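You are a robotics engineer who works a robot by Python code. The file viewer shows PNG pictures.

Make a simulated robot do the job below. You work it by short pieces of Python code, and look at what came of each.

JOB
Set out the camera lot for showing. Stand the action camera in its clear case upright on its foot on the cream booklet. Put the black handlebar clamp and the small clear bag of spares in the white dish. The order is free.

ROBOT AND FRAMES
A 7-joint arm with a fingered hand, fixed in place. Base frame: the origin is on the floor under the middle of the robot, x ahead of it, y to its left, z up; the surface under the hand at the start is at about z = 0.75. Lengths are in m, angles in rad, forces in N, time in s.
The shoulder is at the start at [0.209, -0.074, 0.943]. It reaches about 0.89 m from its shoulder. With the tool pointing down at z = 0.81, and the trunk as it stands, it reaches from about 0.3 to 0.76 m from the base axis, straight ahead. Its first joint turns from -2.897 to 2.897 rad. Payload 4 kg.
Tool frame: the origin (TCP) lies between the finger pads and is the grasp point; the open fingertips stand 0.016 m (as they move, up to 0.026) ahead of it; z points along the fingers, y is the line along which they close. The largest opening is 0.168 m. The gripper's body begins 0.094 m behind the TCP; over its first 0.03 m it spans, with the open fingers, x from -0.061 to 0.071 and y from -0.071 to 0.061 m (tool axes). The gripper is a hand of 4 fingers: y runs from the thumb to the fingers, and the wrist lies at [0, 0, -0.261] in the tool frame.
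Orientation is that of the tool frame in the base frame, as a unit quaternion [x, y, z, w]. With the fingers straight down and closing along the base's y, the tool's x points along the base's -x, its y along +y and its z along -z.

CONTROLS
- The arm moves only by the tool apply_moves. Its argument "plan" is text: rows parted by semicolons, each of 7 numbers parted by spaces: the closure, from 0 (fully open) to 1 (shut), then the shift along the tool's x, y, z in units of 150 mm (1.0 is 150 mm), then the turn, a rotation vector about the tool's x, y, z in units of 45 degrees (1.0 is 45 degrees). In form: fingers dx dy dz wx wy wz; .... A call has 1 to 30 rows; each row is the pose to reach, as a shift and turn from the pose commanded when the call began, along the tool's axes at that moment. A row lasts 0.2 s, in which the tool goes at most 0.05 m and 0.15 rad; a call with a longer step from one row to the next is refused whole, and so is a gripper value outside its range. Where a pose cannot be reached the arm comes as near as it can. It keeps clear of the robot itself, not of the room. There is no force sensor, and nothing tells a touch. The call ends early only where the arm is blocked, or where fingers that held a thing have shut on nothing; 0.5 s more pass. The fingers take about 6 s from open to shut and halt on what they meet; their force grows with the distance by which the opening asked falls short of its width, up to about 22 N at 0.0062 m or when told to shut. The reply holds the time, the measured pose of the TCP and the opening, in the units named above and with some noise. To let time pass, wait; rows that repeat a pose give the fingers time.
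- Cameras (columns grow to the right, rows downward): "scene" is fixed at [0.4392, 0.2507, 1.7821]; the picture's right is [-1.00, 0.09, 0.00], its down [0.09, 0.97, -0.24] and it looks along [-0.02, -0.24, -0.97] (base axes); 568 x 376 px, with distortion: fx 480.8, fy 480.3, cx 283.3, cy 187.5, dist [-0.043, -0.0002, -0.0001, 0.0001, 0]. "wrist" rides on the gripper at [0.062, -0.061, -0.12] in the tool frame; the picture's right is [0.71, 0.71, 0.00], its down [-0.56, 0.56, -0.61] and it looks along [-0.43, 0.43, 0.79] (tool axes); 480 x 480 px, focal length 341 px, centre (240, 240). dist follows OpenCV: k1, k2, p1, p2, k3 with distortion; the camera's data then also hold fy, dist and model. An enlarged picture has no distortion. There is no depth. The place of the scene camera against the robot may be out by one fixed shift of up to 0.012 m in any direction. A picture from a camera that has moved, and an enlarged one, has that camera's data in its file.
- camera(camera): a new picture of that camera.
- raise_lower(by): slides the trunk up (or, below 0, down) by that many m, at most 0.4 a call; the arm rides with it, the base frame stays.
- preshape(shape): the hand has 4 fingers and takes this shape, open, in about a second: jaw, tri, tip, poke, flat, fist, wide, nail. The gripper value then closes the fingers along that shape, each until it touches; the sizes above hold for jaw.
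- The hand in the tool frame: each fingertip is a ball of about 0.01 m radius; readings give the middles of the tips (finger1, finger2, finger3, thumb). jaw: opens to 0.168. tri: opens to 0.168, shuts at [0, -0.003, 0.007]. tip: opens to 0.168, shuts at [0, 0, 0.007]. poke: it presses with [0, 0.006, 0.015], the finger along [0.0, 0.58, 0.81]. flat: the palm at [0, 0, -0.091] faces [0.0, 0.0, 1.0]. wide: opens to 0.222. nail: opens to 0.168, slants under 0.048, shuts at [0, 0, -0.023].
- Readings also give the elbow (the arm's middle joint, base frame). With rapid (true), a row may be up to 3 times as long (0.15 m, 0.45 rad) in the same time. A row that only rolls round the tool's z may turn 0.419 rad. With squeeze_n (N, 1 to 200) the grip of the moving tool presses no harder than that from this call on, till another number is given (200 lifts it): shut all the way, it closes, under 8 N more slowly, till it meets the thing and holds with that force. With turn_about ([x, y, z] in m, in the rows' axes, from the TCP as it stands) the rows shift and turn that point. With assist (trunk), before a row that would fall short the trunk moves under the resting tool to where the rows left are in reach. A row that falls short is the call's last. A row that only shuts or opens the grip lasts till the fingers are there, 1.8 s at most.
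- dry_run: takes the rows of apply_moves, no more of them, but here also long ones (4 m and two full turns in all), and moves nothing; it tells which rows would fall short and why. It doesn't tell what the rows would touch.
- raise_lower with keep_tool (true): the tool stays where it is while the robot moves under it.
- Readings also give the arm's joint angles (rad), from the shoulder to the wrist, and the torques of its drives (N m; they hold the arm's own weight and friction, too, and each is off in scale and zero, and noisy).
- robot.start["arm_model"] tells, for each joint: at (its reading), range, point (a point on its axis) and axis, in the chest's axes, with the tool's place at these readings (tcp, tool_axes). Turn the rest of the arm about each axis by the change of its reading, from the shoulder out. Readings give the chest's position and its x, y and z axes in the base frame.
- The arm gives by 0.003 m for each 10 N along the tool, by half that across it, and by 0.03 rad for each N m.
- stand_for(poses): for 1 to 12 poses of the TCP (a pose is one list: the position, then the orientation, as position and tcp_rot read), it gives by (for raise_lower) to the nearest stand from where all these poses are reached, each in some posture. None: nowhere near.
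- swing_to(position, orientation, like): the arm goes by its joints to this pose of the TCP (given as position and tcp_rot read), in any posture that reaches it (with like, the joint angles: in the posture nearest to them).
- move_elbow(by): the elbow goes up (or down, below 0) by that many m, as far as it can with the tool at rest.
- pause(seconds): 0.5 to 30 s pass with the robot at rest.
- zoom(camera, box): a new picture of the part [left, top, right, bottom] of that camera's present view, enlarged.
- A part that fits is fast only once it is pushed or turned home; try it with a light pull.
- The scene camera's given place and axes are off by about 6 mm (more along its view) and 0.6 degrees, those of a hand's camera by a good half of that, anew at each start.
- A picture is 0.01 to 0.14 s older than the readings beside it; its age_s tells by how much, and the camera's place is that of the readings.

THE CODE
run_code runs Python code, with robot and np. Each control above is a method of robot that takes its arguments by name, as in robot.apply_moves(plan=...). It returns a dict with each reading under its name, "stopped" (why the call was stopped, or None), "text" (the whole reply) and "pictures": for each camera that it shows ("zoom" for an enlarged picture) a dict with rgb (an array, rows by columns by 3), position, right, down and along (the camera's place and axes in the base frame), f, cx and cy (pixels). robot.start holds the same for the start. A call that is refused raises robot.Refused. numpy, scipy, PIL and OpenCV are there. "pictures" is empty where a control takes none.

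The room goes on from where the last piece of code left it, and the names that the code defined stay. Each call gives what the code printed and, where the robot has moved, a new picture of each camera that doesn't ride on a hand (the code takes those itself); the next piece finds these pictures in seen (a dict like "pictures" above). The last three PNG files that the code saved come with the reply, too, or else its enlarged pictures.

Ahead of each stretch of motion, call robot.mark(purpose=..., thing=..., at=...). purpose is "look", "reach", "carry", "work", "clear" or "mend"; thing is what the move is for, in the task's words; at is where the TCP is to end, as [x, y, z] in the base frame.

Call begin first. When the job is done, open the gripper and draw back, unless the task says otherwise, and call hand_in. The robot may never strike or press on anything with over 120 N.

Request:
begin()

```text
The code runs in /workdir/runs/start0.
time_s: 0.0
position: [0.4571, -0.0341, 1.1387]
tcp_rot: [0.0, 1.0, 0.0, 0.0]
gripper_width: 0.1679
shape: jaw
fingertips: [[0.0923, -0.0008, 0.0072], [-0.0002, 0.094, 0.0074], [-0.092, -0.0002, 0.0072], [-0.0001, -0.0928, 0.0068]]
joint angles: [0.463, -0.621, -0.195, 1.492, 0.0, 1.845, -1.412]
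joint torques: [0.26, 0.21, -5.07, -5.94, -0.06, 0.05, 0.03]
elbow: [0.1969, -0.0777, 1.2874]
trunk travel left (down, up): [-0.507, 0.083]
chest position: [-0.0006, 0.0006, 1.0228]
chest axes: [[1.0, -0.0002, 0.0], [0.0002, 1.0, 0.0], [0.0, 0.0, 1.0]]
at 0 s; pictures: scene
```

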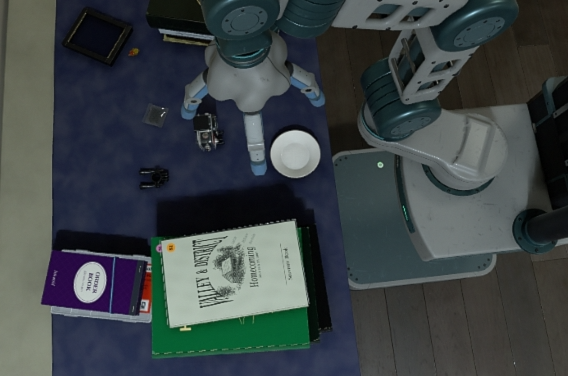

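```python
from PIL import Image
import json
print({k:v for k,v in robot.start.items() if k not in('pictures',)})
s=robot.start['pictures']['scene']
print({k:v for k,v in s.items() if k!='rgb'})
def save(p,name,scale=1):
    im=Image.fromarray(np.asarray(p['rgb']).astype(np.uint8))
    if scale!=1: im=im.resize((int(im.width*scale),int(im.height*scale)),Image.LANCZOS)
    im.save(name)
z1=robot.zoom(camera='scene',box=[120,90,240,200])['pictures']['zoom']
print({k:v for k,v in z1.items() if k!='rgb'},z1['rgb'].shape)
save(z1,'z1.png')
w0=robot.camera(camera='wrist')['pictures']['wrist']
print({k:v for k,v in w0.items() if k!='rgb'})
save(w0,'w0.png',2)
save(s,'s0.png',2.5)
```

```text
{'stopped': None, 'text': 'time_s: 0.0\nposition: [0.4571, -0.0341, 1.1387]\ntcp_rot: [0.0, 1.0, 0.0, 0.0]\ngripper_width: 0.1679\nshape: jaw\nfingertips: [[0.0923, -0.0008, 0.0072], [-0.0002, 0.094, 0.0074], [-0.092, -0.0002, 0.0072], [-0.0001, -0.0928, 0.0068]]\njoint angles: [0.463, -0.621, -0.195, 1.492, 0.0, 1.845, -1.412]\njoint torques: [0.26, 0.21, -5.07, -5.94, -0.06, 0.05, 0.03]\nelbow: [0.1969, -0.0777, 1.2874]\ntrunk travel left (down, up): [-0.507, 0.083]\nchest position: [-0.0006, 0.0006, 1.0228]\nchest axes: [[1.0, -0.0002, 0.0], [0.0002, 1.0, 0.0], [0.0, 0.0, 1.0]]', 'time_s': 0.0, 'position': [0.4571, -0.0341, 1.1387], 'tcp_rot': [0.0, 1.0, 0.0, 0.0], 'gripper_width': 0.1679, 'shape': 'jaw', 'fingertips': [[0.0923, -0.0008, 0.0072], [-0.0002, 0.094, 0.0074], [-0.092, -0.0002, 0.0072], [-0.0001, -0.0928, 0.0068]], 'joint angles': [0.463, -0.621, -0.195, 1.492, 0.0, 1.845, -1.412], 'joint torques': [0.26, 0.21, -5.07, -5.94, -0.06, 0.05, 0.03], 'elbow': [0.1969, -0.0777, 1.2874], 'trunk travel left (down, up)': [-0.507, 0.083], 'chest position': [-0.0006, 0.0006, 1.0228], 'chest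 axes': [[1.0, -0.0002, 0.0], [0.0002, 1.0, 0.0], [0.0, 0.0, 1.0]], 'arm_model': {'at': [0.46321, -0.62116, -0.19583, 1.49295, -0.00017, 1.84446, -1.41267], 'range': [[-2.86234, 2.86234], [-2.35619, 2.35619], [-1.46608, 2.05949], [0.03491, 2.56563], [-1.46608, 1.46608], [-2.00713, 2.00713], [-3.00197, 3.00197]], 'point': [[0.06, 0.0, -0.1597], [0.2085, -0.0742, -0.0797], [0.2085, -0.0742, 0.0001], [0.1929, -0.0767, 0.2643], [0.3844, -0.0462, 0.3561], [0.4557, -0.0348, 0.3763], [0.4557, -0.0348, 0.3063]], 'axis': [[0.0, 0.0, -1.0], [0.0, 0.0, -1.0], [-0.1572, 0.9876, 0.0], [-0.1572, 0.9876, 0.0], [0.2668, 0.0425, -0.9628], [-0.1574, 0.9875, 0.0], [0.0, 0.0, -1.0]], 'slides': [False, False, False, False, False, False, False], 'tcp': [0.4557, -0.0348, 0.1155], 'tool_axes': [[-1.0, 0.0001, 0.0], [0.0001, 1.0, 0.0], [0.0, 0.0, -1.0]]}}
{'position': array([0.4392, 0.2507, 1.7821]), 'right': array([-0.9957,  0.093 ,  0.    ]), 'down': array([ 0.0904,  0.9672, -0.2374]), 'along': array([-0.0221, -0.2364, -0.9714]), 'f': 480.8, 'cx': 283.3, 'cy': 187.5, 'fy': 480.3, 'dist': array([-0.043 , -0.0002, -0.0001,  0.0001,  0.    ]), 'model': 'radial', 'age_s': 0.031}
{'position': array([0.4392, 0.2507, 1.7821]), 'right': array([-0.9957,  0.093 ,  0.    ]), 'down': array([ 0.0904,  0.9672, -0.2374]), 'along': array([-0.0221, -0.2364, -0.9714]), 'f': 1632.9, 'cx': 636.7, 'cy': 333.7, 'age_s': 0.031} (377, 568, 3)
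{'position': array([ 0.3941, -0.0966,  1.2591]), 'right': array([-7.077e-01,  7.066e-01,  4.000e-04]), 'down': array([0.5576, 0.5583, 0.6143]), 'along': array([ 0.4338,  0.4349, -0.789 ]), 'f': 340.8, 'cx': 240.0, 'cy': 240.0, 'age_s': 0.045}
at 0 s; pictures: z1.png, w0.png, s0.png
```

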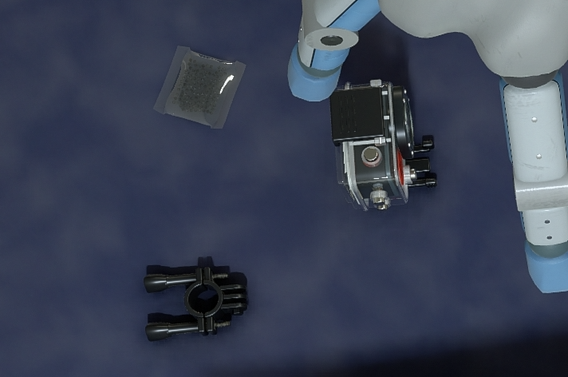

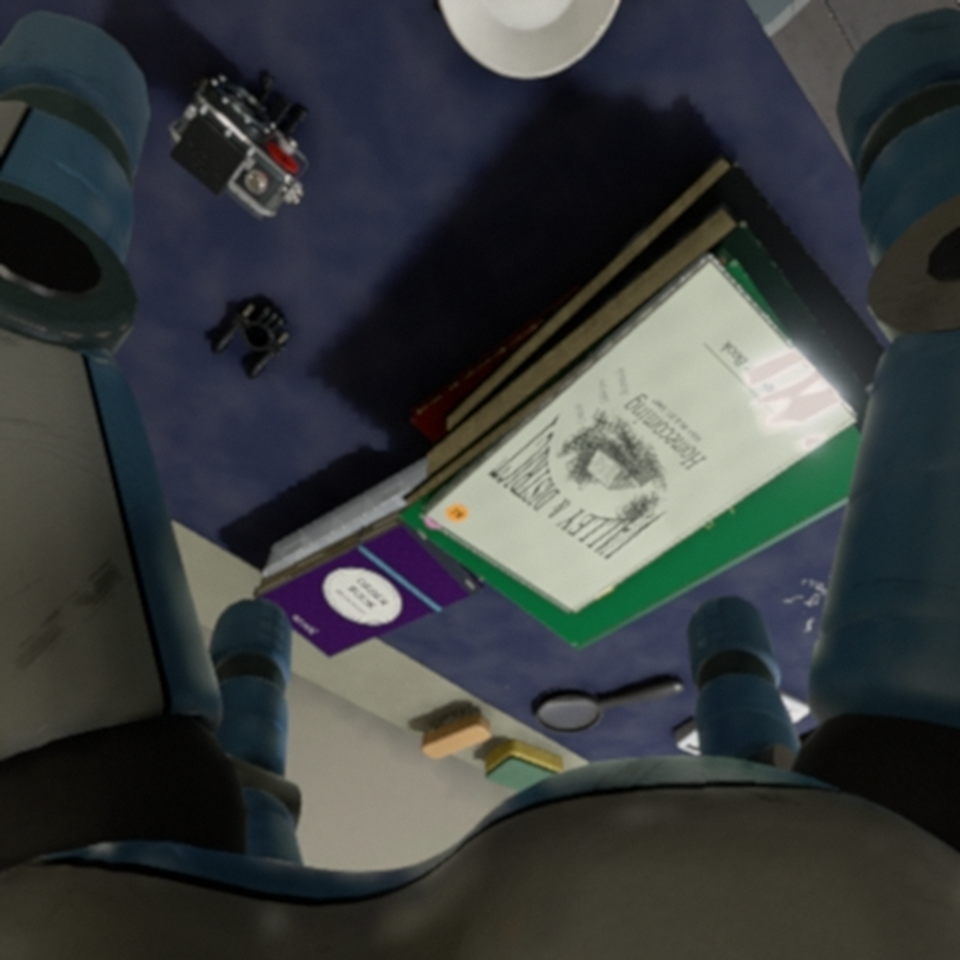

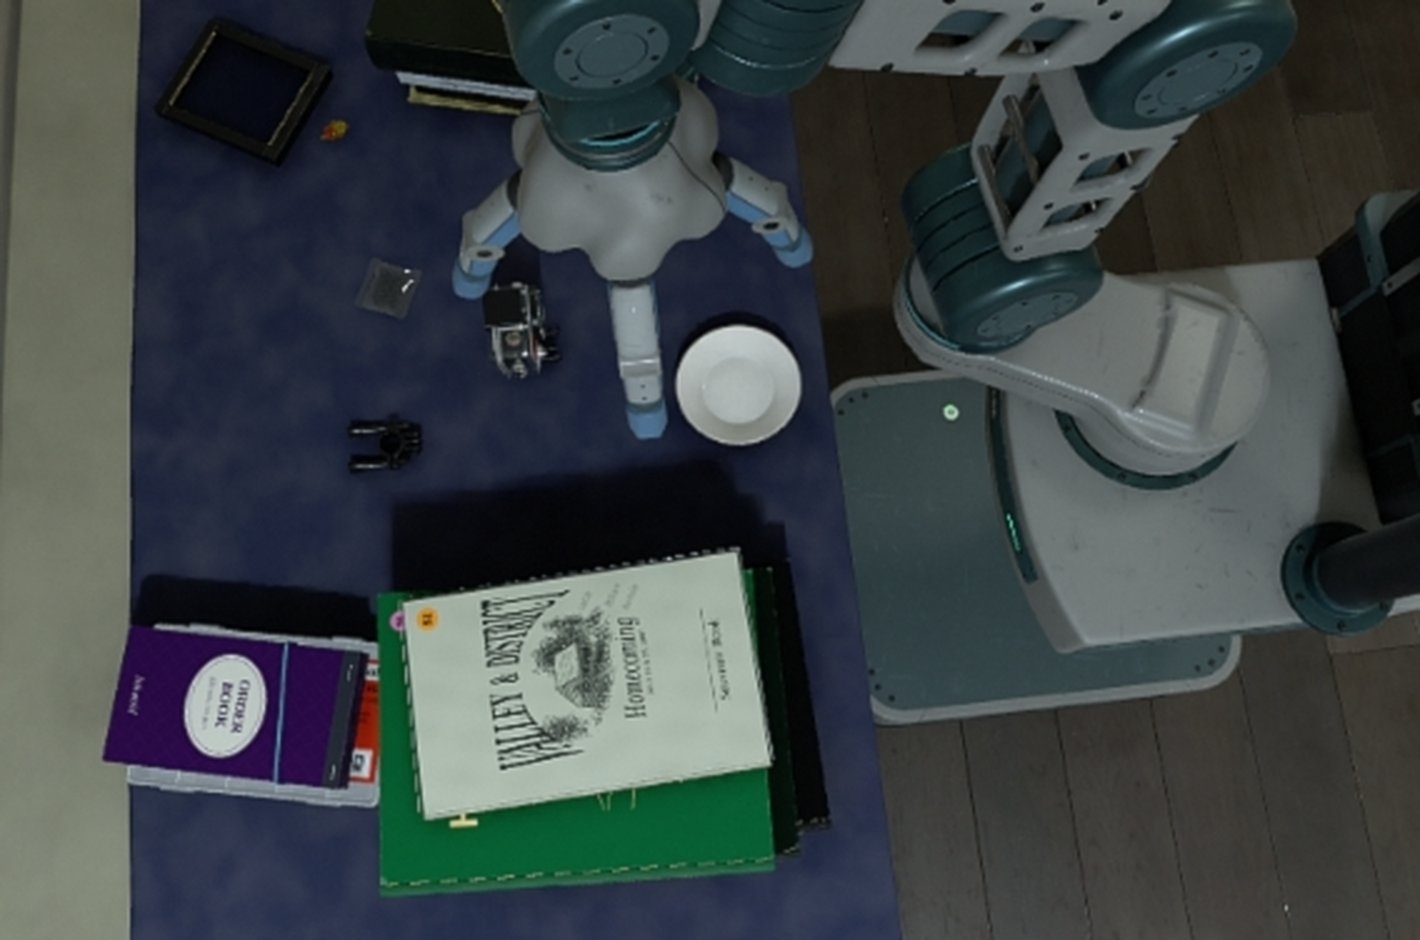

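```python
zc=robot.zoom(camera='scene',box=[180,102,240,162])['pictures']['zoom']
print({k:v for k,v in zc.items() if k!='rgb'},zc['rgb'].shape)
def saveb(p,name,scale=2,g=0.6):
    a=(np.asarray(p['rgb'])/255.)**g*255
    save({'rgb':a},name,scale)
saveb(zc,'zc.png',2)
wc=robot.zoom(camera='wrist',box=[70,20,170,120])['pictures']['zoom']
print({k:v for k,v in wc.items() if k!='rgb'},wc['rgb'].shape)
saveb(wc,'wc.png',2)
wk=robot.zoom(camera='wrist',box=[85,125,165,205])['pictures']['zoom']
print({k:v for k,v in wk.items() if k!='rgb'},wk['rgb'].shape)
saveb(wk,'wk.png',2)
```

```text
{'position': array([0.4392, 0.2507, 1.7821]), 'right': array([-0.9957,  0.093 ,  0.    ]), 'down': array([ 0.0904,  0.9672, -0.2374]), 'along': array([-0.0221, -0.2364, -0.9714]), 'f': 3000.7, 'cx': 742.4, 'cy': 535.7, 'age_s': 0.031} (377, 568, 3)
{'position': array([ 0.3941, -0.0966,  1.2591]), 'right': array([-7.077e-01,  7.066e-01,  4.000e-04]), 'down': array([0.5576, 0.5583, 0.6143]), 'along': array([ 0.4338,  0.4349, -0.789 ]), 'f': 1635.8, 'cx': 816.0, 'cy': 1056.0, 'age_s': 0.045} (480, 480, 3)
{'position': array([ 0.3941, -0.0966,  1.2591]), 'right': array([-7.077e-01,  7.066e-01,  4.000e-04]), 'down': array([0.5576, 0.5583, 0.6143]), 'along': array([ 0.4338,  0.4349, -0.789 ]), 'f': 2044.8, 'cx': 930.0, 'cy': 690.0, 'age_s': 0.045} (480, 480, 3)
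at 0 s; pictures: zc.png, wc.png, wk.png
```

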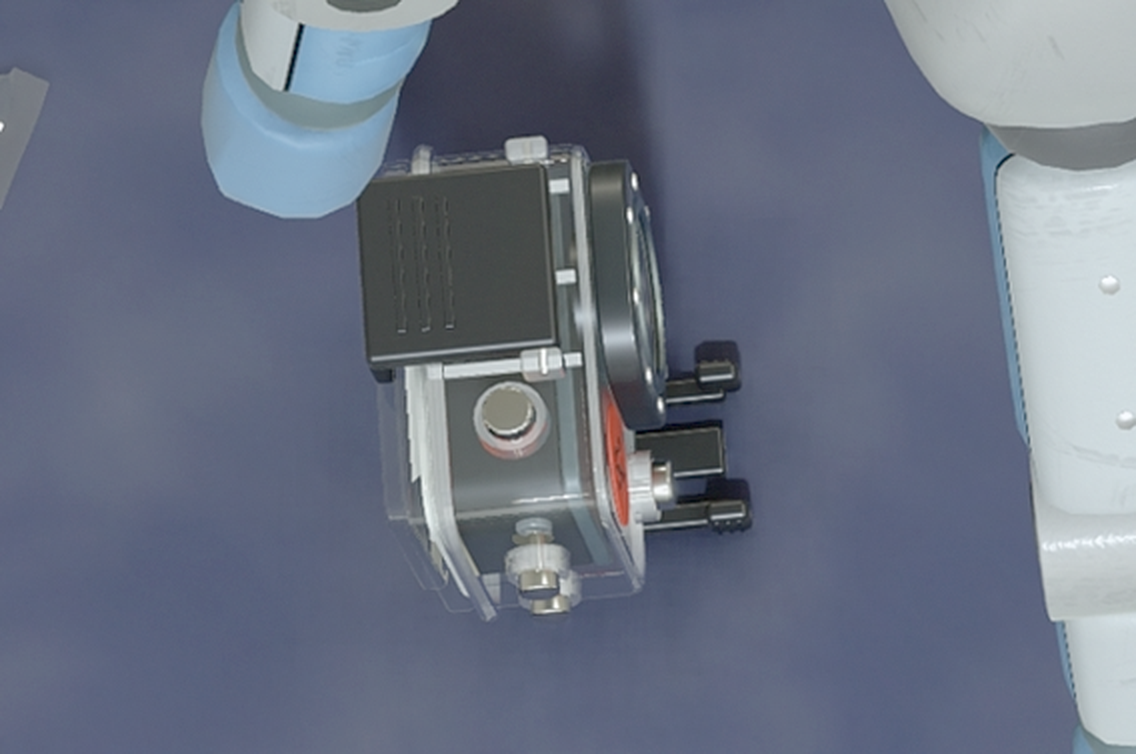

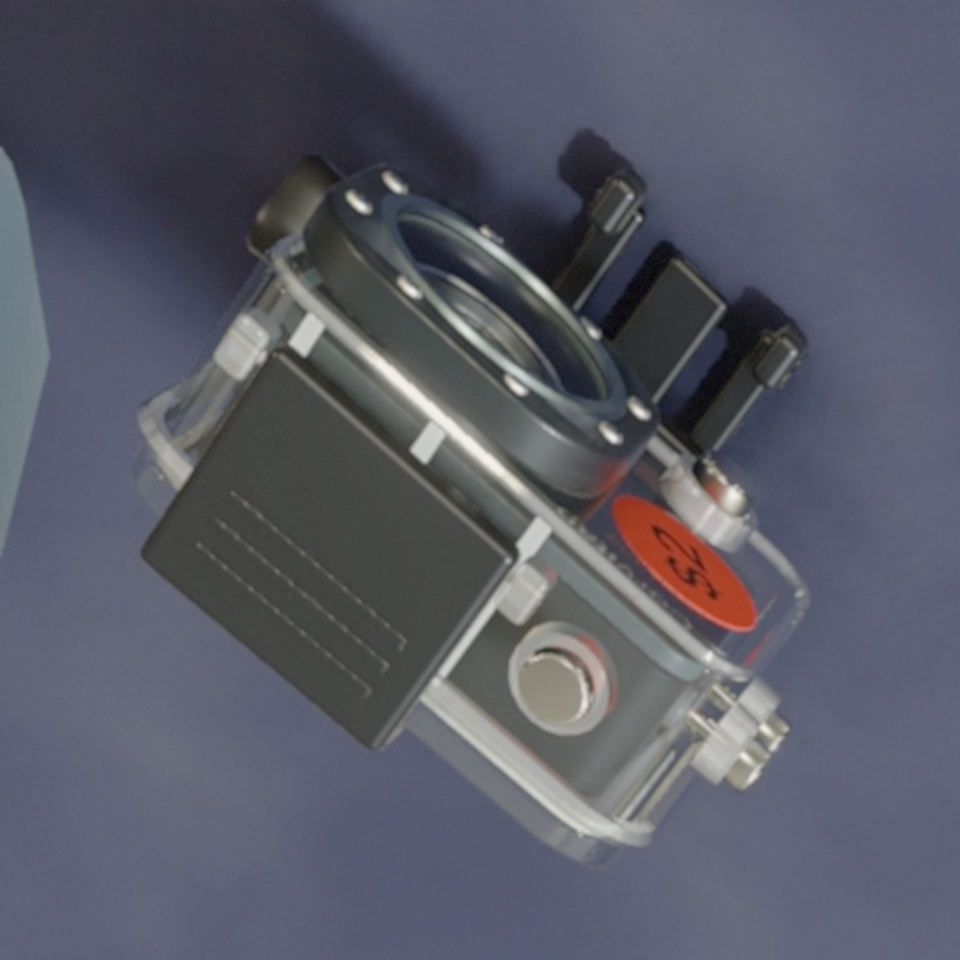

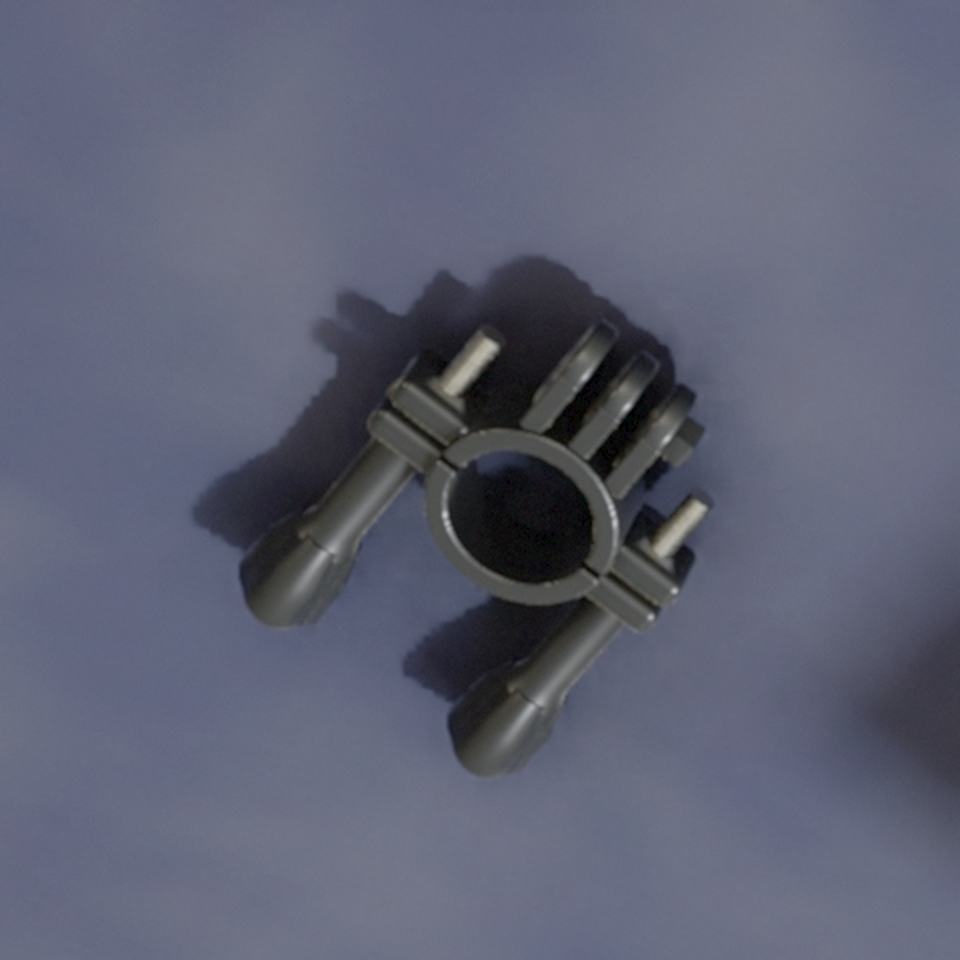

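```python
import cv2
from scipy.spatial.transform import Rotation as R
def ray(p,u,v,scale=1):
    u=u/scale; v=v/scale
    x=(u-p['cx'])/p['f']; y=(v-p['cy'])/p.get('fy',p['f'])
    if 'dist' in p:
        k1,k2=p['dist'][:2]; xd,yd=x,y
        for _ in range(10):
            r2=x*x+y*y; d=1+k1*r2+k2*r2*r2; x=xd/d;y=yd/d
    d=np.array(p['right'])*x+np.array(p['down'])*y+np.array(p['along'])
    return np.array(p['position'],float),d/np.linalg.norm(d)
def onz(p,u,v,z,scale=1):
    o,d=ray(p,u,v,scale); return o+d*(z-o[2])/d[2]
def tri(*rays):
    A=np.zeros((3,3));b=np.zeros(3)
    for o,d in rays:
        M=np.eye(3)-np.outer(d,d);A+=M;b+=M@o
    X=np.linalg.solve(A,b)
    e=[np.linalg.norm((np.eye(3)-np.outer(d,d))@(X-o)) for o,d in rays]
    return X.round(4),np.round(e,4)
def proj(p,X,scale=1):
    v=np.array(X)-np.array(p['position']); z=v@np.array(p['along'])
    x=v@np.array(p['right'])/z;y=v@np.array(p['down'])/z
    if 'dist' in p:
        r2=x*x+y*y;d=1+p['dist'][0]*r2+p['dist'][1]*r2*r2;x*=d;y*=d
    return np.array([x*p['f']+p['cx'],y*p.get('fy',p['f'])+p['cy']])*scale
pts={'latch front -y':((546,166),(282,352)),'latch front +y':((556,343),(517,555)),'latch back +y':((368,361),(376,746)),'latch back -y':((358,183),(143,553)),
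'shutter':((507,408),(552,686)),'prong -y':((718,372),(618,203)),'prong +y':((729,513),(778,358)),'mid tip -y':((722,428),(677,258)),'mid tip +y':((725,470),(724,304)),'screw':((632,215),(359,203)),'screw2':((648,376),(611,433))}
for k,(a,b) in pts.items(): print(k,*tri(ray(zc,*a,2),ray(wc,*b,2)))
for k,(a,b) in {'bk1':((404,603),(424,516)),'bk2':((738,551),(710,257)),'bk3':((771,765),(857,418)),'bk4':((426,819),(573,610)),'orange':((427,618),(457,513))}.items():
    print(k,*tri(ray(s,*a,2.5),ray(w0,*b,2)))
zk=robot.zoom(camera='scene',box=[124,148,184,208])['pictures']['zoom'];saveb(zk,'zk.png',2)
zb=robot.zoom(camera='scene',box=[125,85,185,145])['pictures']['zoom'];saveb(zb,'zb.png',2)
zd=robot.zoom(camera='scene',box=[263,121,327,185])['pictures']['zoom'];saveb(zd,'zd.png',2,1)
```

```text
latch front -y [ 0.5629 -0.159   0.8158] [0.0003 0.0003]
latch front +y [ 0.5628 -0.1264  0.8154] [0.0007 0.0007]
latch back +y [ 0.5952 -0.1264  0.8151] [0.0004 0.0004]
latch back -y [ 0.5956 -0.1595  0.8146] [0.0002 0.0002]
shutter [ 0.5714 -0.1143  0.8187] [0.0005 0.0005]
prong -y [ 0.5427 -0.1466  0.7418] [0.0009 0.0009]
prong +y [ 0.5426 -0.1196  0.7414] [0.0007 0.0007]
mid tip -y [ 0.5432 -0.1371  0.7385] [0.0007 0.0007]
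mid tip +y [ 0.5432 -0.1291  0.7383] [0.0006 0.0006]
screw [ 0.5542 -0.1654  0.7777] [0.0011 0.0011]
screw2 [ 0.5499 -0.1274  0.7937] [0.0006 0.0006]
bk1 [0.6599 0.1119 0.8717] [0.0011 0.0011]
bk2 [0.4004 0.0959 0.8705] [0.0014 0.0014]
bk3 [0.3919 0.2576 0.8729] [0.0016 0.0016]
bk4 [0.6499 0.2727 0.8704] [0.0009 0.0009]
orange [0.6411 0.126  0.873 ] [0.0005 0.0005]
at 0 s; pictures: zk.png, zb.png, zd.png
```

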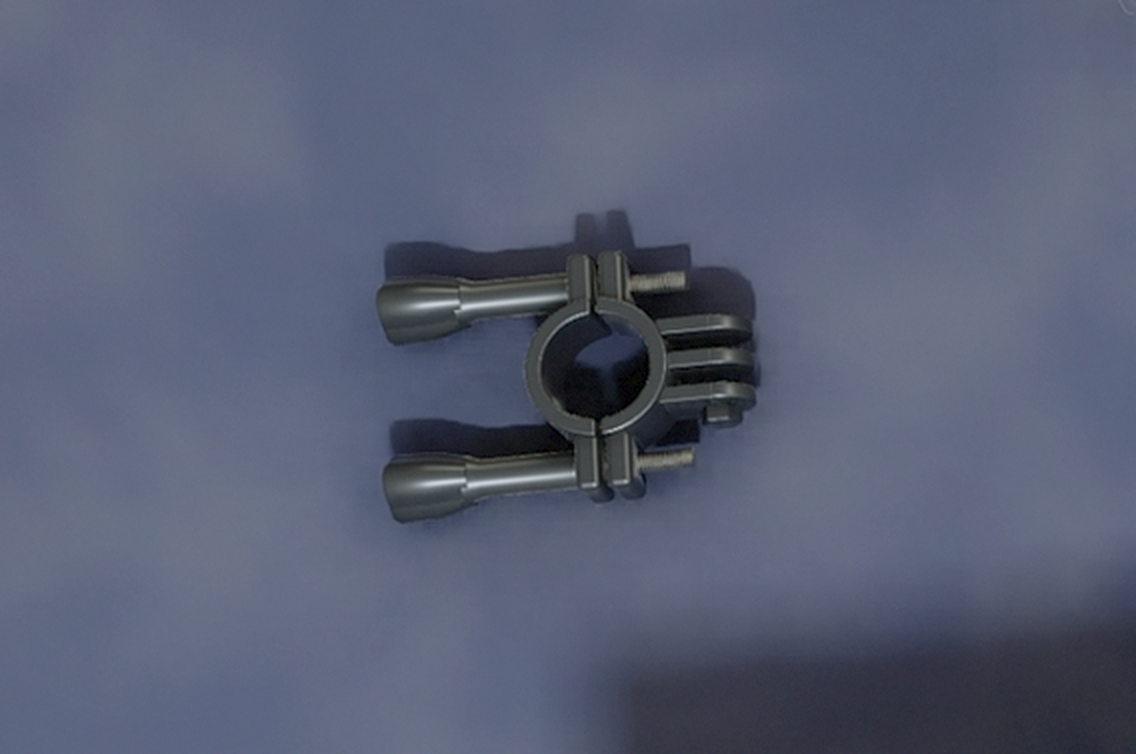

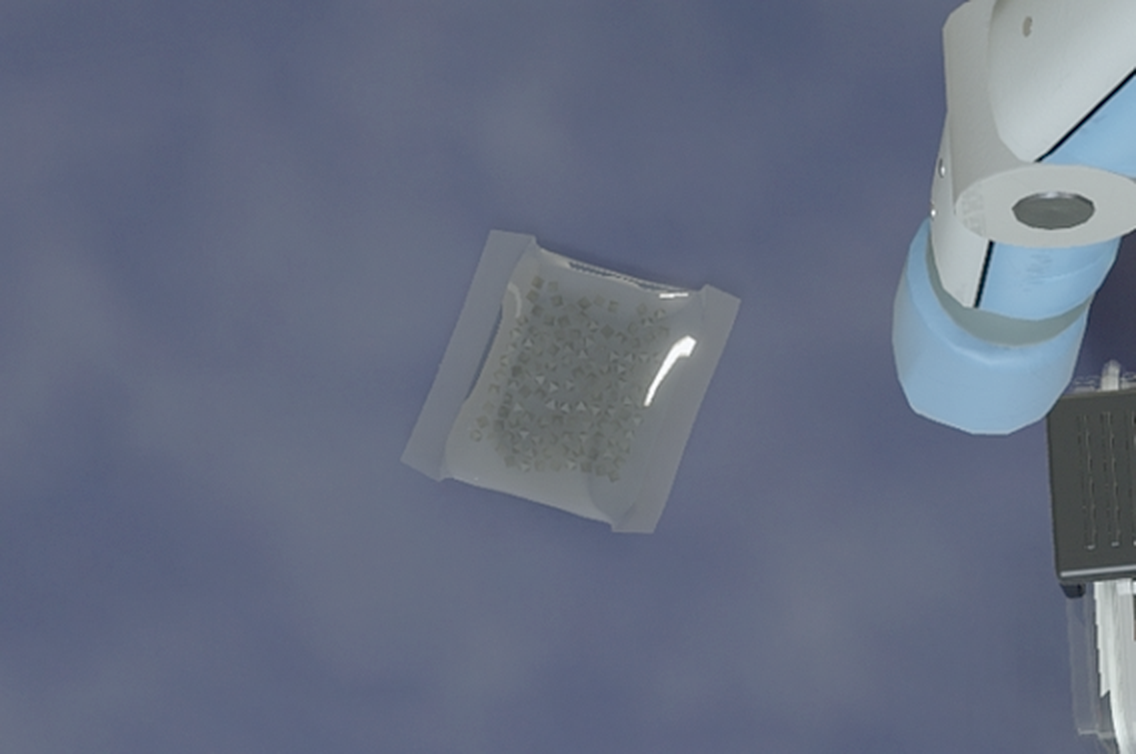

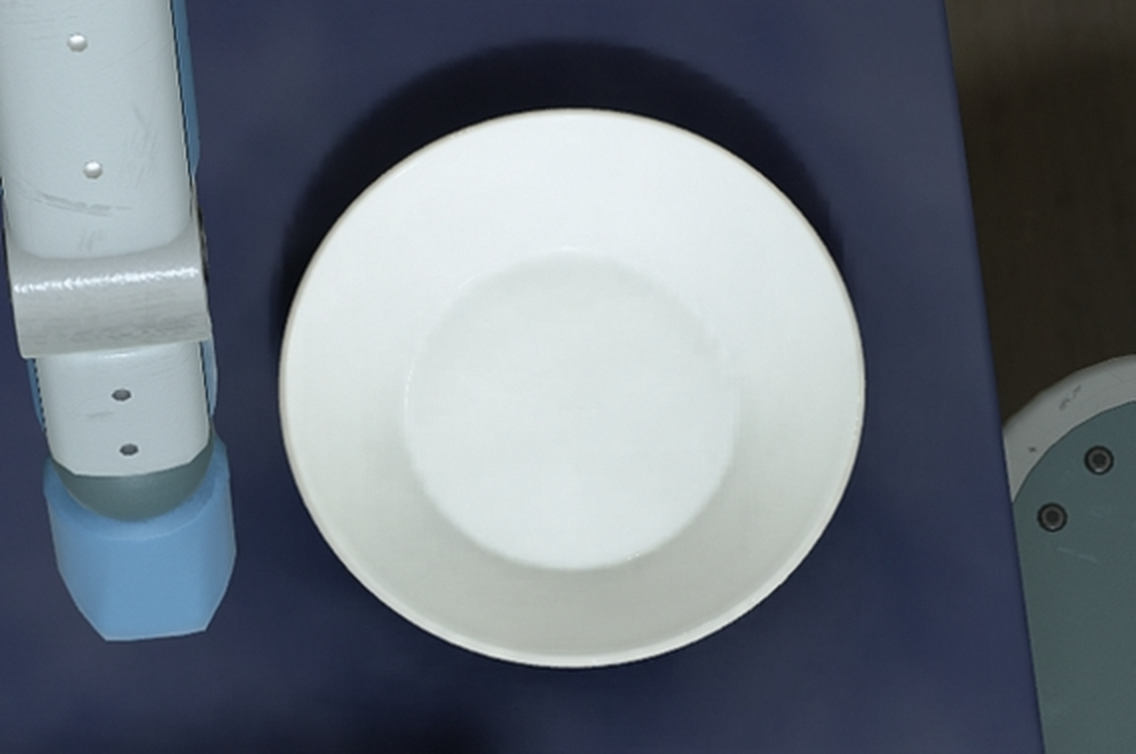

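```python
ptk={'ring c':((596,366),(522,516)),'screw tip -y':((686,280),(492,336)),'screw tip +y':((692,457),(702,500)),'gap -y':((592,306),(450,460)),'gap +y':((598,426),(592,574)),'knob -y':((378,310),(262,606)),'knob +y':((384,488),(472,757))}
for k,(a,b) in ptk.items(): print(k,*tri(ray(zk,*a,2),ray(wk,*b,2)))
for z in (0.735,0.75):
    print(z,[onz(zb,*a,z+0.003,2).round(4) for a in [(491,230),(741,299),(654,533),(401,460)]])
    print([onz(zd,*a,z+0.025,2).round(4) for a in [(279,388),(866,388),(572,108),(572,668)]])
    print([onz(zd,*a,z+0.004,2).round(4) for a in [(405,410),(738,410),(572,250),(572,570)]])
# fingertips in the scene picture
P=np.array(robot.start['position']);Rt=R.from_quat(robot.start['tcp_rot'])
im=np.ascontiguousarray(np.array(Image.fromarray(s['rgb']).resize((568*4,376*4),Image.LANCZOS)))
zh=robot.zoom(camera='scene',box=[170,40,340,190])['pictures']['zoom']
im=np.ascontiguousarray(np.array(Image.fromarray(zh['rgb']).resize((568*2,377*2),Image.LANCZOS)))
for t in robot.start['fingertips']:
    X=P+Rt.apply(t);u=proj(zh,X,2);r=0.01*zh['f']*2/((X-zh['position'])@zh['along'])
    cv2.circle(im,tuple(int(a) for a in u),int(r),(255,0,0),1)
Image.fromarray(im).save('zh.png')
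```

```text
ring c [ 0.6947 -0.0494  0.7543] [0.0002 0.0002]
screw tip -y [ 0.6801 -0.0661  0.7466] [0.0002 0.0002]
screw tip +y [ 0.6798 -0.0329  0.7472] [0. 0.]
gap -y [ 0.6953 -0.0607  0.7533] [0.0001 0.0001]
gap +y [ 0.6944 -0.038   0.7557] [0.0002 0.0002]
knob -y [ 0.7356 -0.066   0.7468] [0.0008 0.0008]
knob +y [ 0.7348 -0.0325  0.7478] [0.0006 0.0006]
0.735 [array([ 0.7108, -0.2357,  0.738 ]), array([ 0.6644, -0.2174,  0.738 ]), array([ 0.6822, -0.1722,  0.738 ]), array([ 0.7287, -0.1911,  0.738 ])]
[array([ 0.4375, -0.0774,  0.76  ]), array([ 0.3265, -0.067 ,  0.76  ]), array([ 0.3765, -0.1283,  0.76  ]), array([ 0.3875, -0.0175,  0.76  ])]
[array([ 0.4135, -0.0774,  0.739 ]), array([ 0.3494, -0.0714,  0.739 ]), array([ 0.3781, -0.1069,  0.739 ]), array([ 0.3845, -0.0424,  0.739 ])]
0.75 [array([ 0.7069, -0.2287,  0.753 ]), array([ 0.6612, -0.2107,  0.753 ]), array([ 0.6787, -0.1661,  0.753 ]), array([ 0.7245, -0.1847,  0.753 ])]
[array([ 0.4375, -0.0726,  0.775 ]), array([ 0.3282, -0.0623,  0.775 ]), array([ 0.3774, -0.1227,  0.775 ]), array([ 0.3883, -0.0135,  0.775 ])]
[array([ 0.4139, -0.0727,  0.754 ]), array([ 0.3507, -0.0668,  0.754 ]), array([ 0.379 , -0.1017,  0.754 ]), array([ 0.3853, -0.0382,  0.754 ])]
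at 0 s; pictures: zh.png
```

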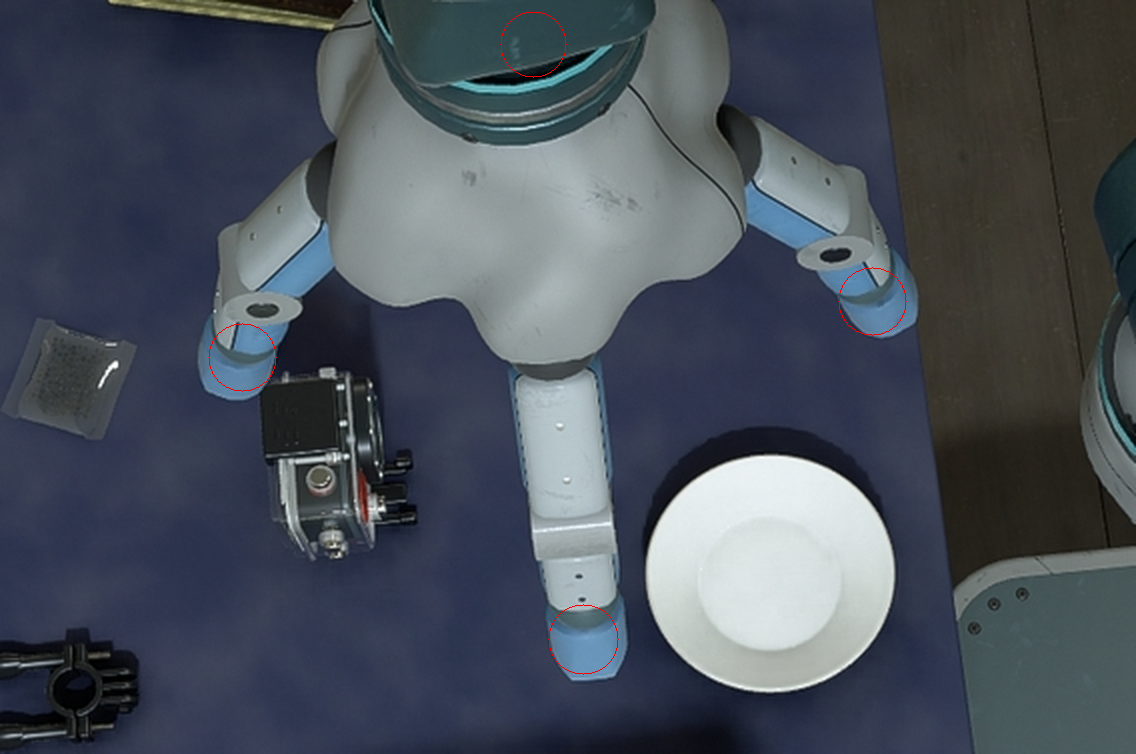

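```python
def mosaic(cam,k=4,region=None):
    base=robot.camera(camera=cam)['pictures'][cam]
    H,W=base['rgb'].shape[:2]
    f=base['f']*k;cx=base['cx']*k;cy=base['cy']*k
    out=np.zeros((H*k,W*k,3),np.uint8)
    tw,th=W/k,H/k
    l,t,r,b=region or (0,0,W,H)
    ov=0.9 if cam=='scene' else 1.0
    nx=int(np.ceil((r-l-tw)/(tw*ov)-1e-6))+1;ny=int(np.ceil((b-t-th)/(th*ov)-1e-6))+1
    for x0 in np.linspace(l,max(l,r-tw),max(nx,1)):
        for y0 in np.linspace(t,max(t,b-th),max(ny,1)):
            z=robot.zoom(camera=cam,box=[int(x0),int(y0),int(x0+tw),int(y0+th)])['pictures']['zoom']
            a=f/z['f']
            M=np.array([[a,0,cx-a*z['cx']],[0,a,cy-a*z['cy']]])
            wv=cv2.warpAffine(np.ascontiguousarray(z['rgb']),M,(W*k,H*k),flags=cv2.INTER_LINEAR,borderMode=cv2.BORDER_REPLICATE)
            m=cv2.warpAffine(np.ones(z['rgb'].shape[:2],np.uint8),M,(W*k,H*k),flags=cv2.INTER_NEAREST)>0
            out[m]=wv[m]
    return dict(rgb=out,position=base['position'],right=base['right'],down=base['down'],along=base['along'],f=f,cx=cx,cy=cy,cam=cam)
import time
t=time.time()
S0=mosaic('scene',4,(0,0,400,376));W0=mosaic('wrist',4)
print(time.time()-t)
saveb({'rgb':S0['rgb'][:,:1600]},'S0.png',1,0.7);saveb(W0,'W0.png',1,0.7)
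def Rz(deg): # tool down, turned by deg about the tool's z from the start
    return R.from_quat([0,1,0,0])*R.from_rotvec([0,0,np.radians(deg)])
for n,p,a in [('cam',(0.572,-0.133,0.80),90),('book',(0.53,0.18,0.94),90),('clamp',(0.70,-0.05,0.755),0),('bag',(0.695,-0.2,0.73),-21),('dish',(0.382,-0.07,0.77),0),('dish',(0.382,-0.07,0.77),45)]:
    print(n,robot.stand_for(poses=[list(p)+list(Rz(a).as_quat())])['text'])
```

```text
22.66576600074768
cam by: 0.0
book by: 0.0
clamp by: 0.0
bag by: 0.0
dish by: 0.0
dish by: 0.0
at 0 s; pictures: scene, S0.png, W0.png
```

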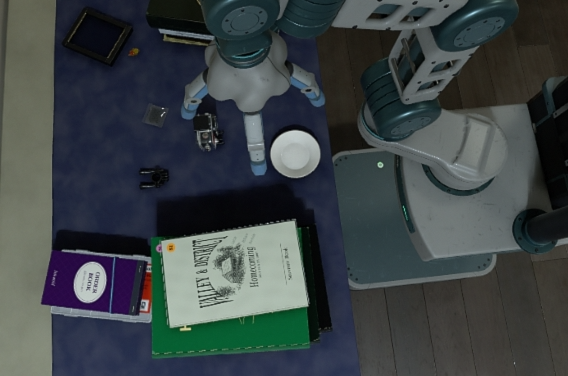

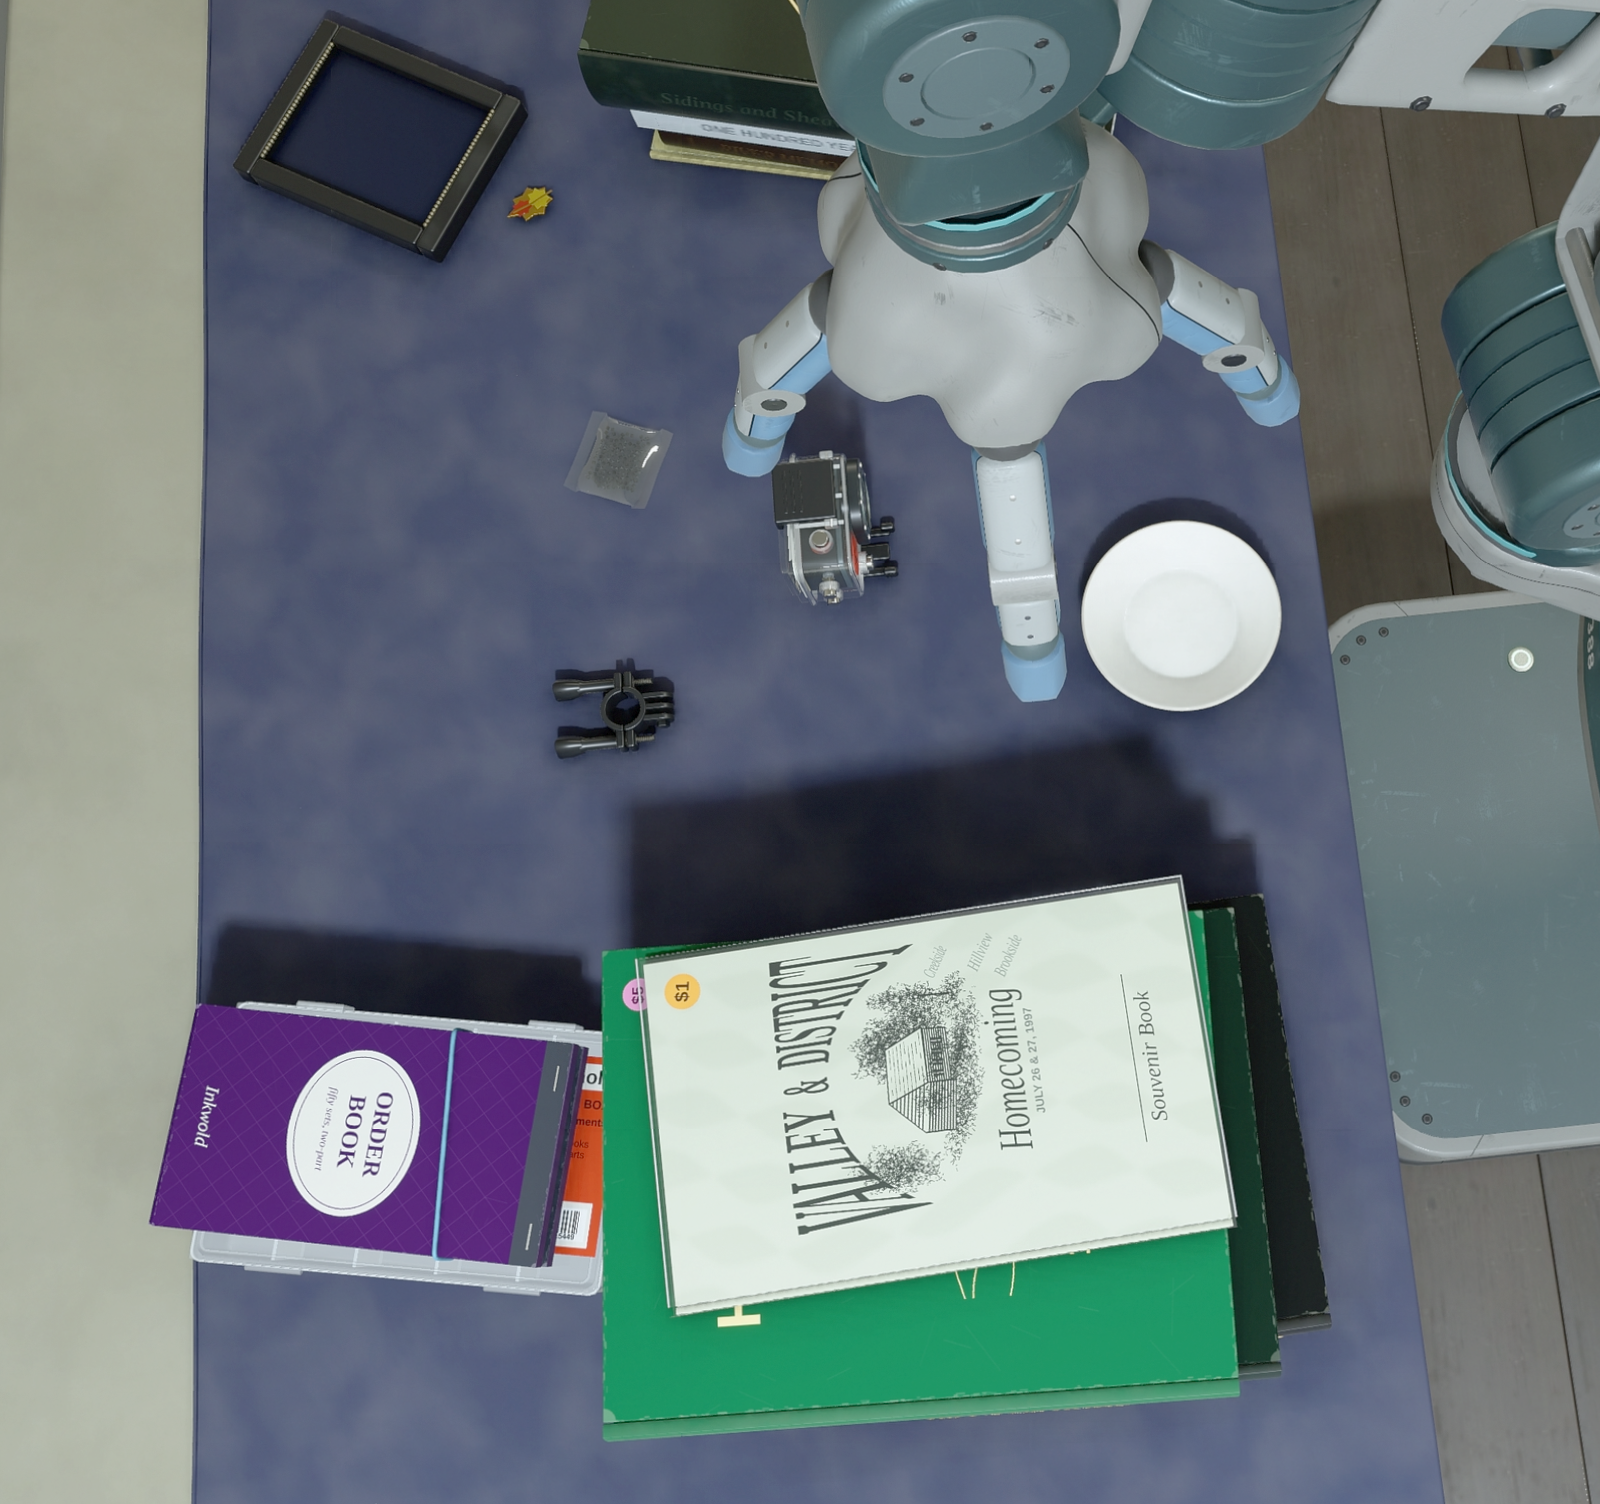

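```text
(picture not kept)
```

```python
from scipy.interpolate import PchipInterpolator
from scipy.spatial.transform import Slerp
cmd={'p':np.array([0.4561,-0.0348,1.1387]),'a':0.0,'c':0.0}
def clo(w): return float(np.clip(1-w/0.168,0,1))
def rows_text(rows):
    R0=Rz(cmd['a']);out=[]
    for p,a,c in rows:
        d=R0.inv().apply(np.array(p)-cmd['p'])/0.15
        out.append('%.4f %.5f %.5f %.5f 0 0 %.5f'%(c,*d,(a-cmd['a'])/45))
    return '; '.join(out)
def show(r):
    print({k:r.get(k) for k in ('stopped','time_s','position','tcp_rot','gripper_width','fingertips','joint angles','joint torques','elbow')})
log=[]
def run(rows,**kw):
    r=robot.apply_moves(plan=rows_text(rows),**kw)
    cmd['p']=np.array(rows[-1][0],float);cmd['a']=rows[-1][1];cmd['c']=rows[-1][2]
    show(r);print('cmd',cmd,'err',(np.array(r['position'])-cmd['p']).round(4))
    if r['stopped']: print(r['text'])
    log.append((dict(cmd),{k:v for k,v in r.items() if k!='pictures'}))
    return r
def path(wps,a=None,c=None,v=0.04,blend=0.04,n=None,arange=(0,1),crange=(0,1),start=None):
    st=start or (cmd['p'],cmd['a'],cmd['c'])
    P=[np.array(st[0],float)]+[np.array(w,float) for w in wps]
    a=st[1] if a is None else a; c=st[2] if c is None else c
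    pts=[P[0]]
    for i in range(1,len(P)-1):
        l0=np.linalg.norm(P[i]-P[i-1]);l1=np.linalg.norm(P[i+1]-P[i])
        A=P[i]+(P[i-1]-P[i])*min(blend/l0,0.5 if i>1 else 0.9);B=P[i]+(P[i+1]-P[i])*min(blend/l1,0.5 if i<len(P)-2 else 0.9)
        for t in np.linspace(0,1,15): pts.append((1-t)**2*A+2*t*(1-t)*P[i]+t*t*B)
    pts.append(P[-1]);pts=np.array(pts)
    L=np.r_[0,np.cumsum(np.linalg.norm(np.diff(pts,axis=0),axis=1))]
    def ease(t,e=0.25):
        t=np.clip(t,0,1);vm=1/(1-e)
        return np.where(t<e,vm*t*t/(2*e),np.where(t>1-e,1-vm*(1-t)**2/(2*e),vm*(t-e/2)))
    if n is None:
        n=int(np.ceil(max(L[-1]*4/3/v,abs(np.radians(a-st[1]))*4/3/0.14/(arange[1]-arange[0]),abs(c-st[2])*30/(crange[1]-crange[0]),2)))
    rows=[]
    for t in np.arange(1,n+1)/n:
        sL=ease(t)*L[-1]
        p=np.array([np.interp(sL,L,pts[:,k]) for k in range(3)])
        rows.append((p,float(st[1]+(a-st[1])*ease((t-arange[0])/(arange[1]-arange[0]))),float(st[2]+(c-st[2])*np.clip((t-crange[0])/(crange[1]-crange[0]),0,1))))
    return rows
rows=path([(0.573,-0.131,0.95),(0.573,-0.131,0.885)],a=90,c=clo(0.08),blend=0.06)
print(len(rows),robot.dry_run(plan=rows_text(rows))['text'])
robot.mark(purpose='reach',thing='action camera in its clear case',at=[0.573,-0.133,0.805])
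r=robot.preshape(shape='tip');show(r)
r=run(rows)
print(r['pictures'].keys())
W1=mosaic('wrist',4);saveb(W1,'W1.png',1,0.7)
```

```text
16 every row is in reach
fingertips at the last pose, as now bent (base frame): [[0.573, -0.038, 0.878], [0.666, -0.131, 0.878], [0.573, -0.224, 0.878], [0.48, -0.131, 0.878]]
{'stopped': None, 'time_s': 0.9, 'position': [0.4571, -0.034, 1.1387], 'tcp_rot': [0.0, 1.0, 0.0, 0.0], 'gripper_width': 0.1679, 'fingertips': [[0.1198, -0.0003, -0.009], [-0.0002, 0.094, 0.0074], [-0.12, 0.0, -0.0095], [-0.0001, -0.0928, 0.0068]], 'joint angles': [0.463, -0.621, -0.195, 1.492, 0.0, 1.845, -1.412], 'joint torques': [0.36, 0.28, -5.13, -5.96, -0.06, 0.01, 0.04], 'elbow': [0.1969, -0.0777, 1.2874]}
{'stopped': None, 'time_s': 4.6, 'position': [0.573, -0.1312, 0.8848], 'tcp_rot': [0.707, 0.707, 0.002, 0.0], 'gripper_width': 0.0799, 'fingertips': [[0.1239, 0.0003, -0.0131], [0.0004, 0.0495, 0.0068], [-0.1242, 0.0002, -0.0125], [-0.0005, -0.0489, 0.0069]], 'joint angles': [0.417, -0.241, 0.267, 1.862, -0.003, 1.009, -0.171], 'joint torques': [0.79, 0.32, -11.31, -5.71, -0.06, -0.02, 0.0], 'elbow': [0.3143, -0.0833, 1.2646]}
cmd {'p': array([ 0.573, -0.131,  0.885]), 'a': 90.0, 'c': 0.5238095238095238} err [ 0.     -0.0002 -0.0002]
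dict_keys([])
at 5 s; pictures: scene, W1.png
```

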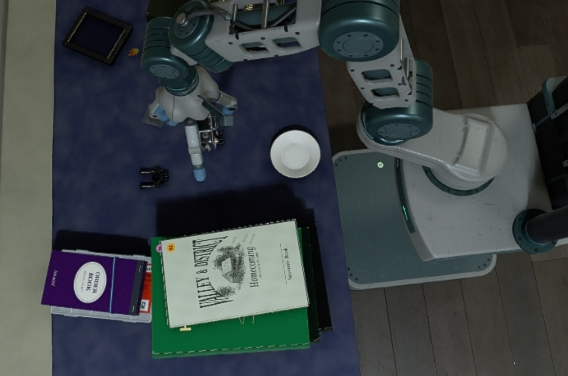

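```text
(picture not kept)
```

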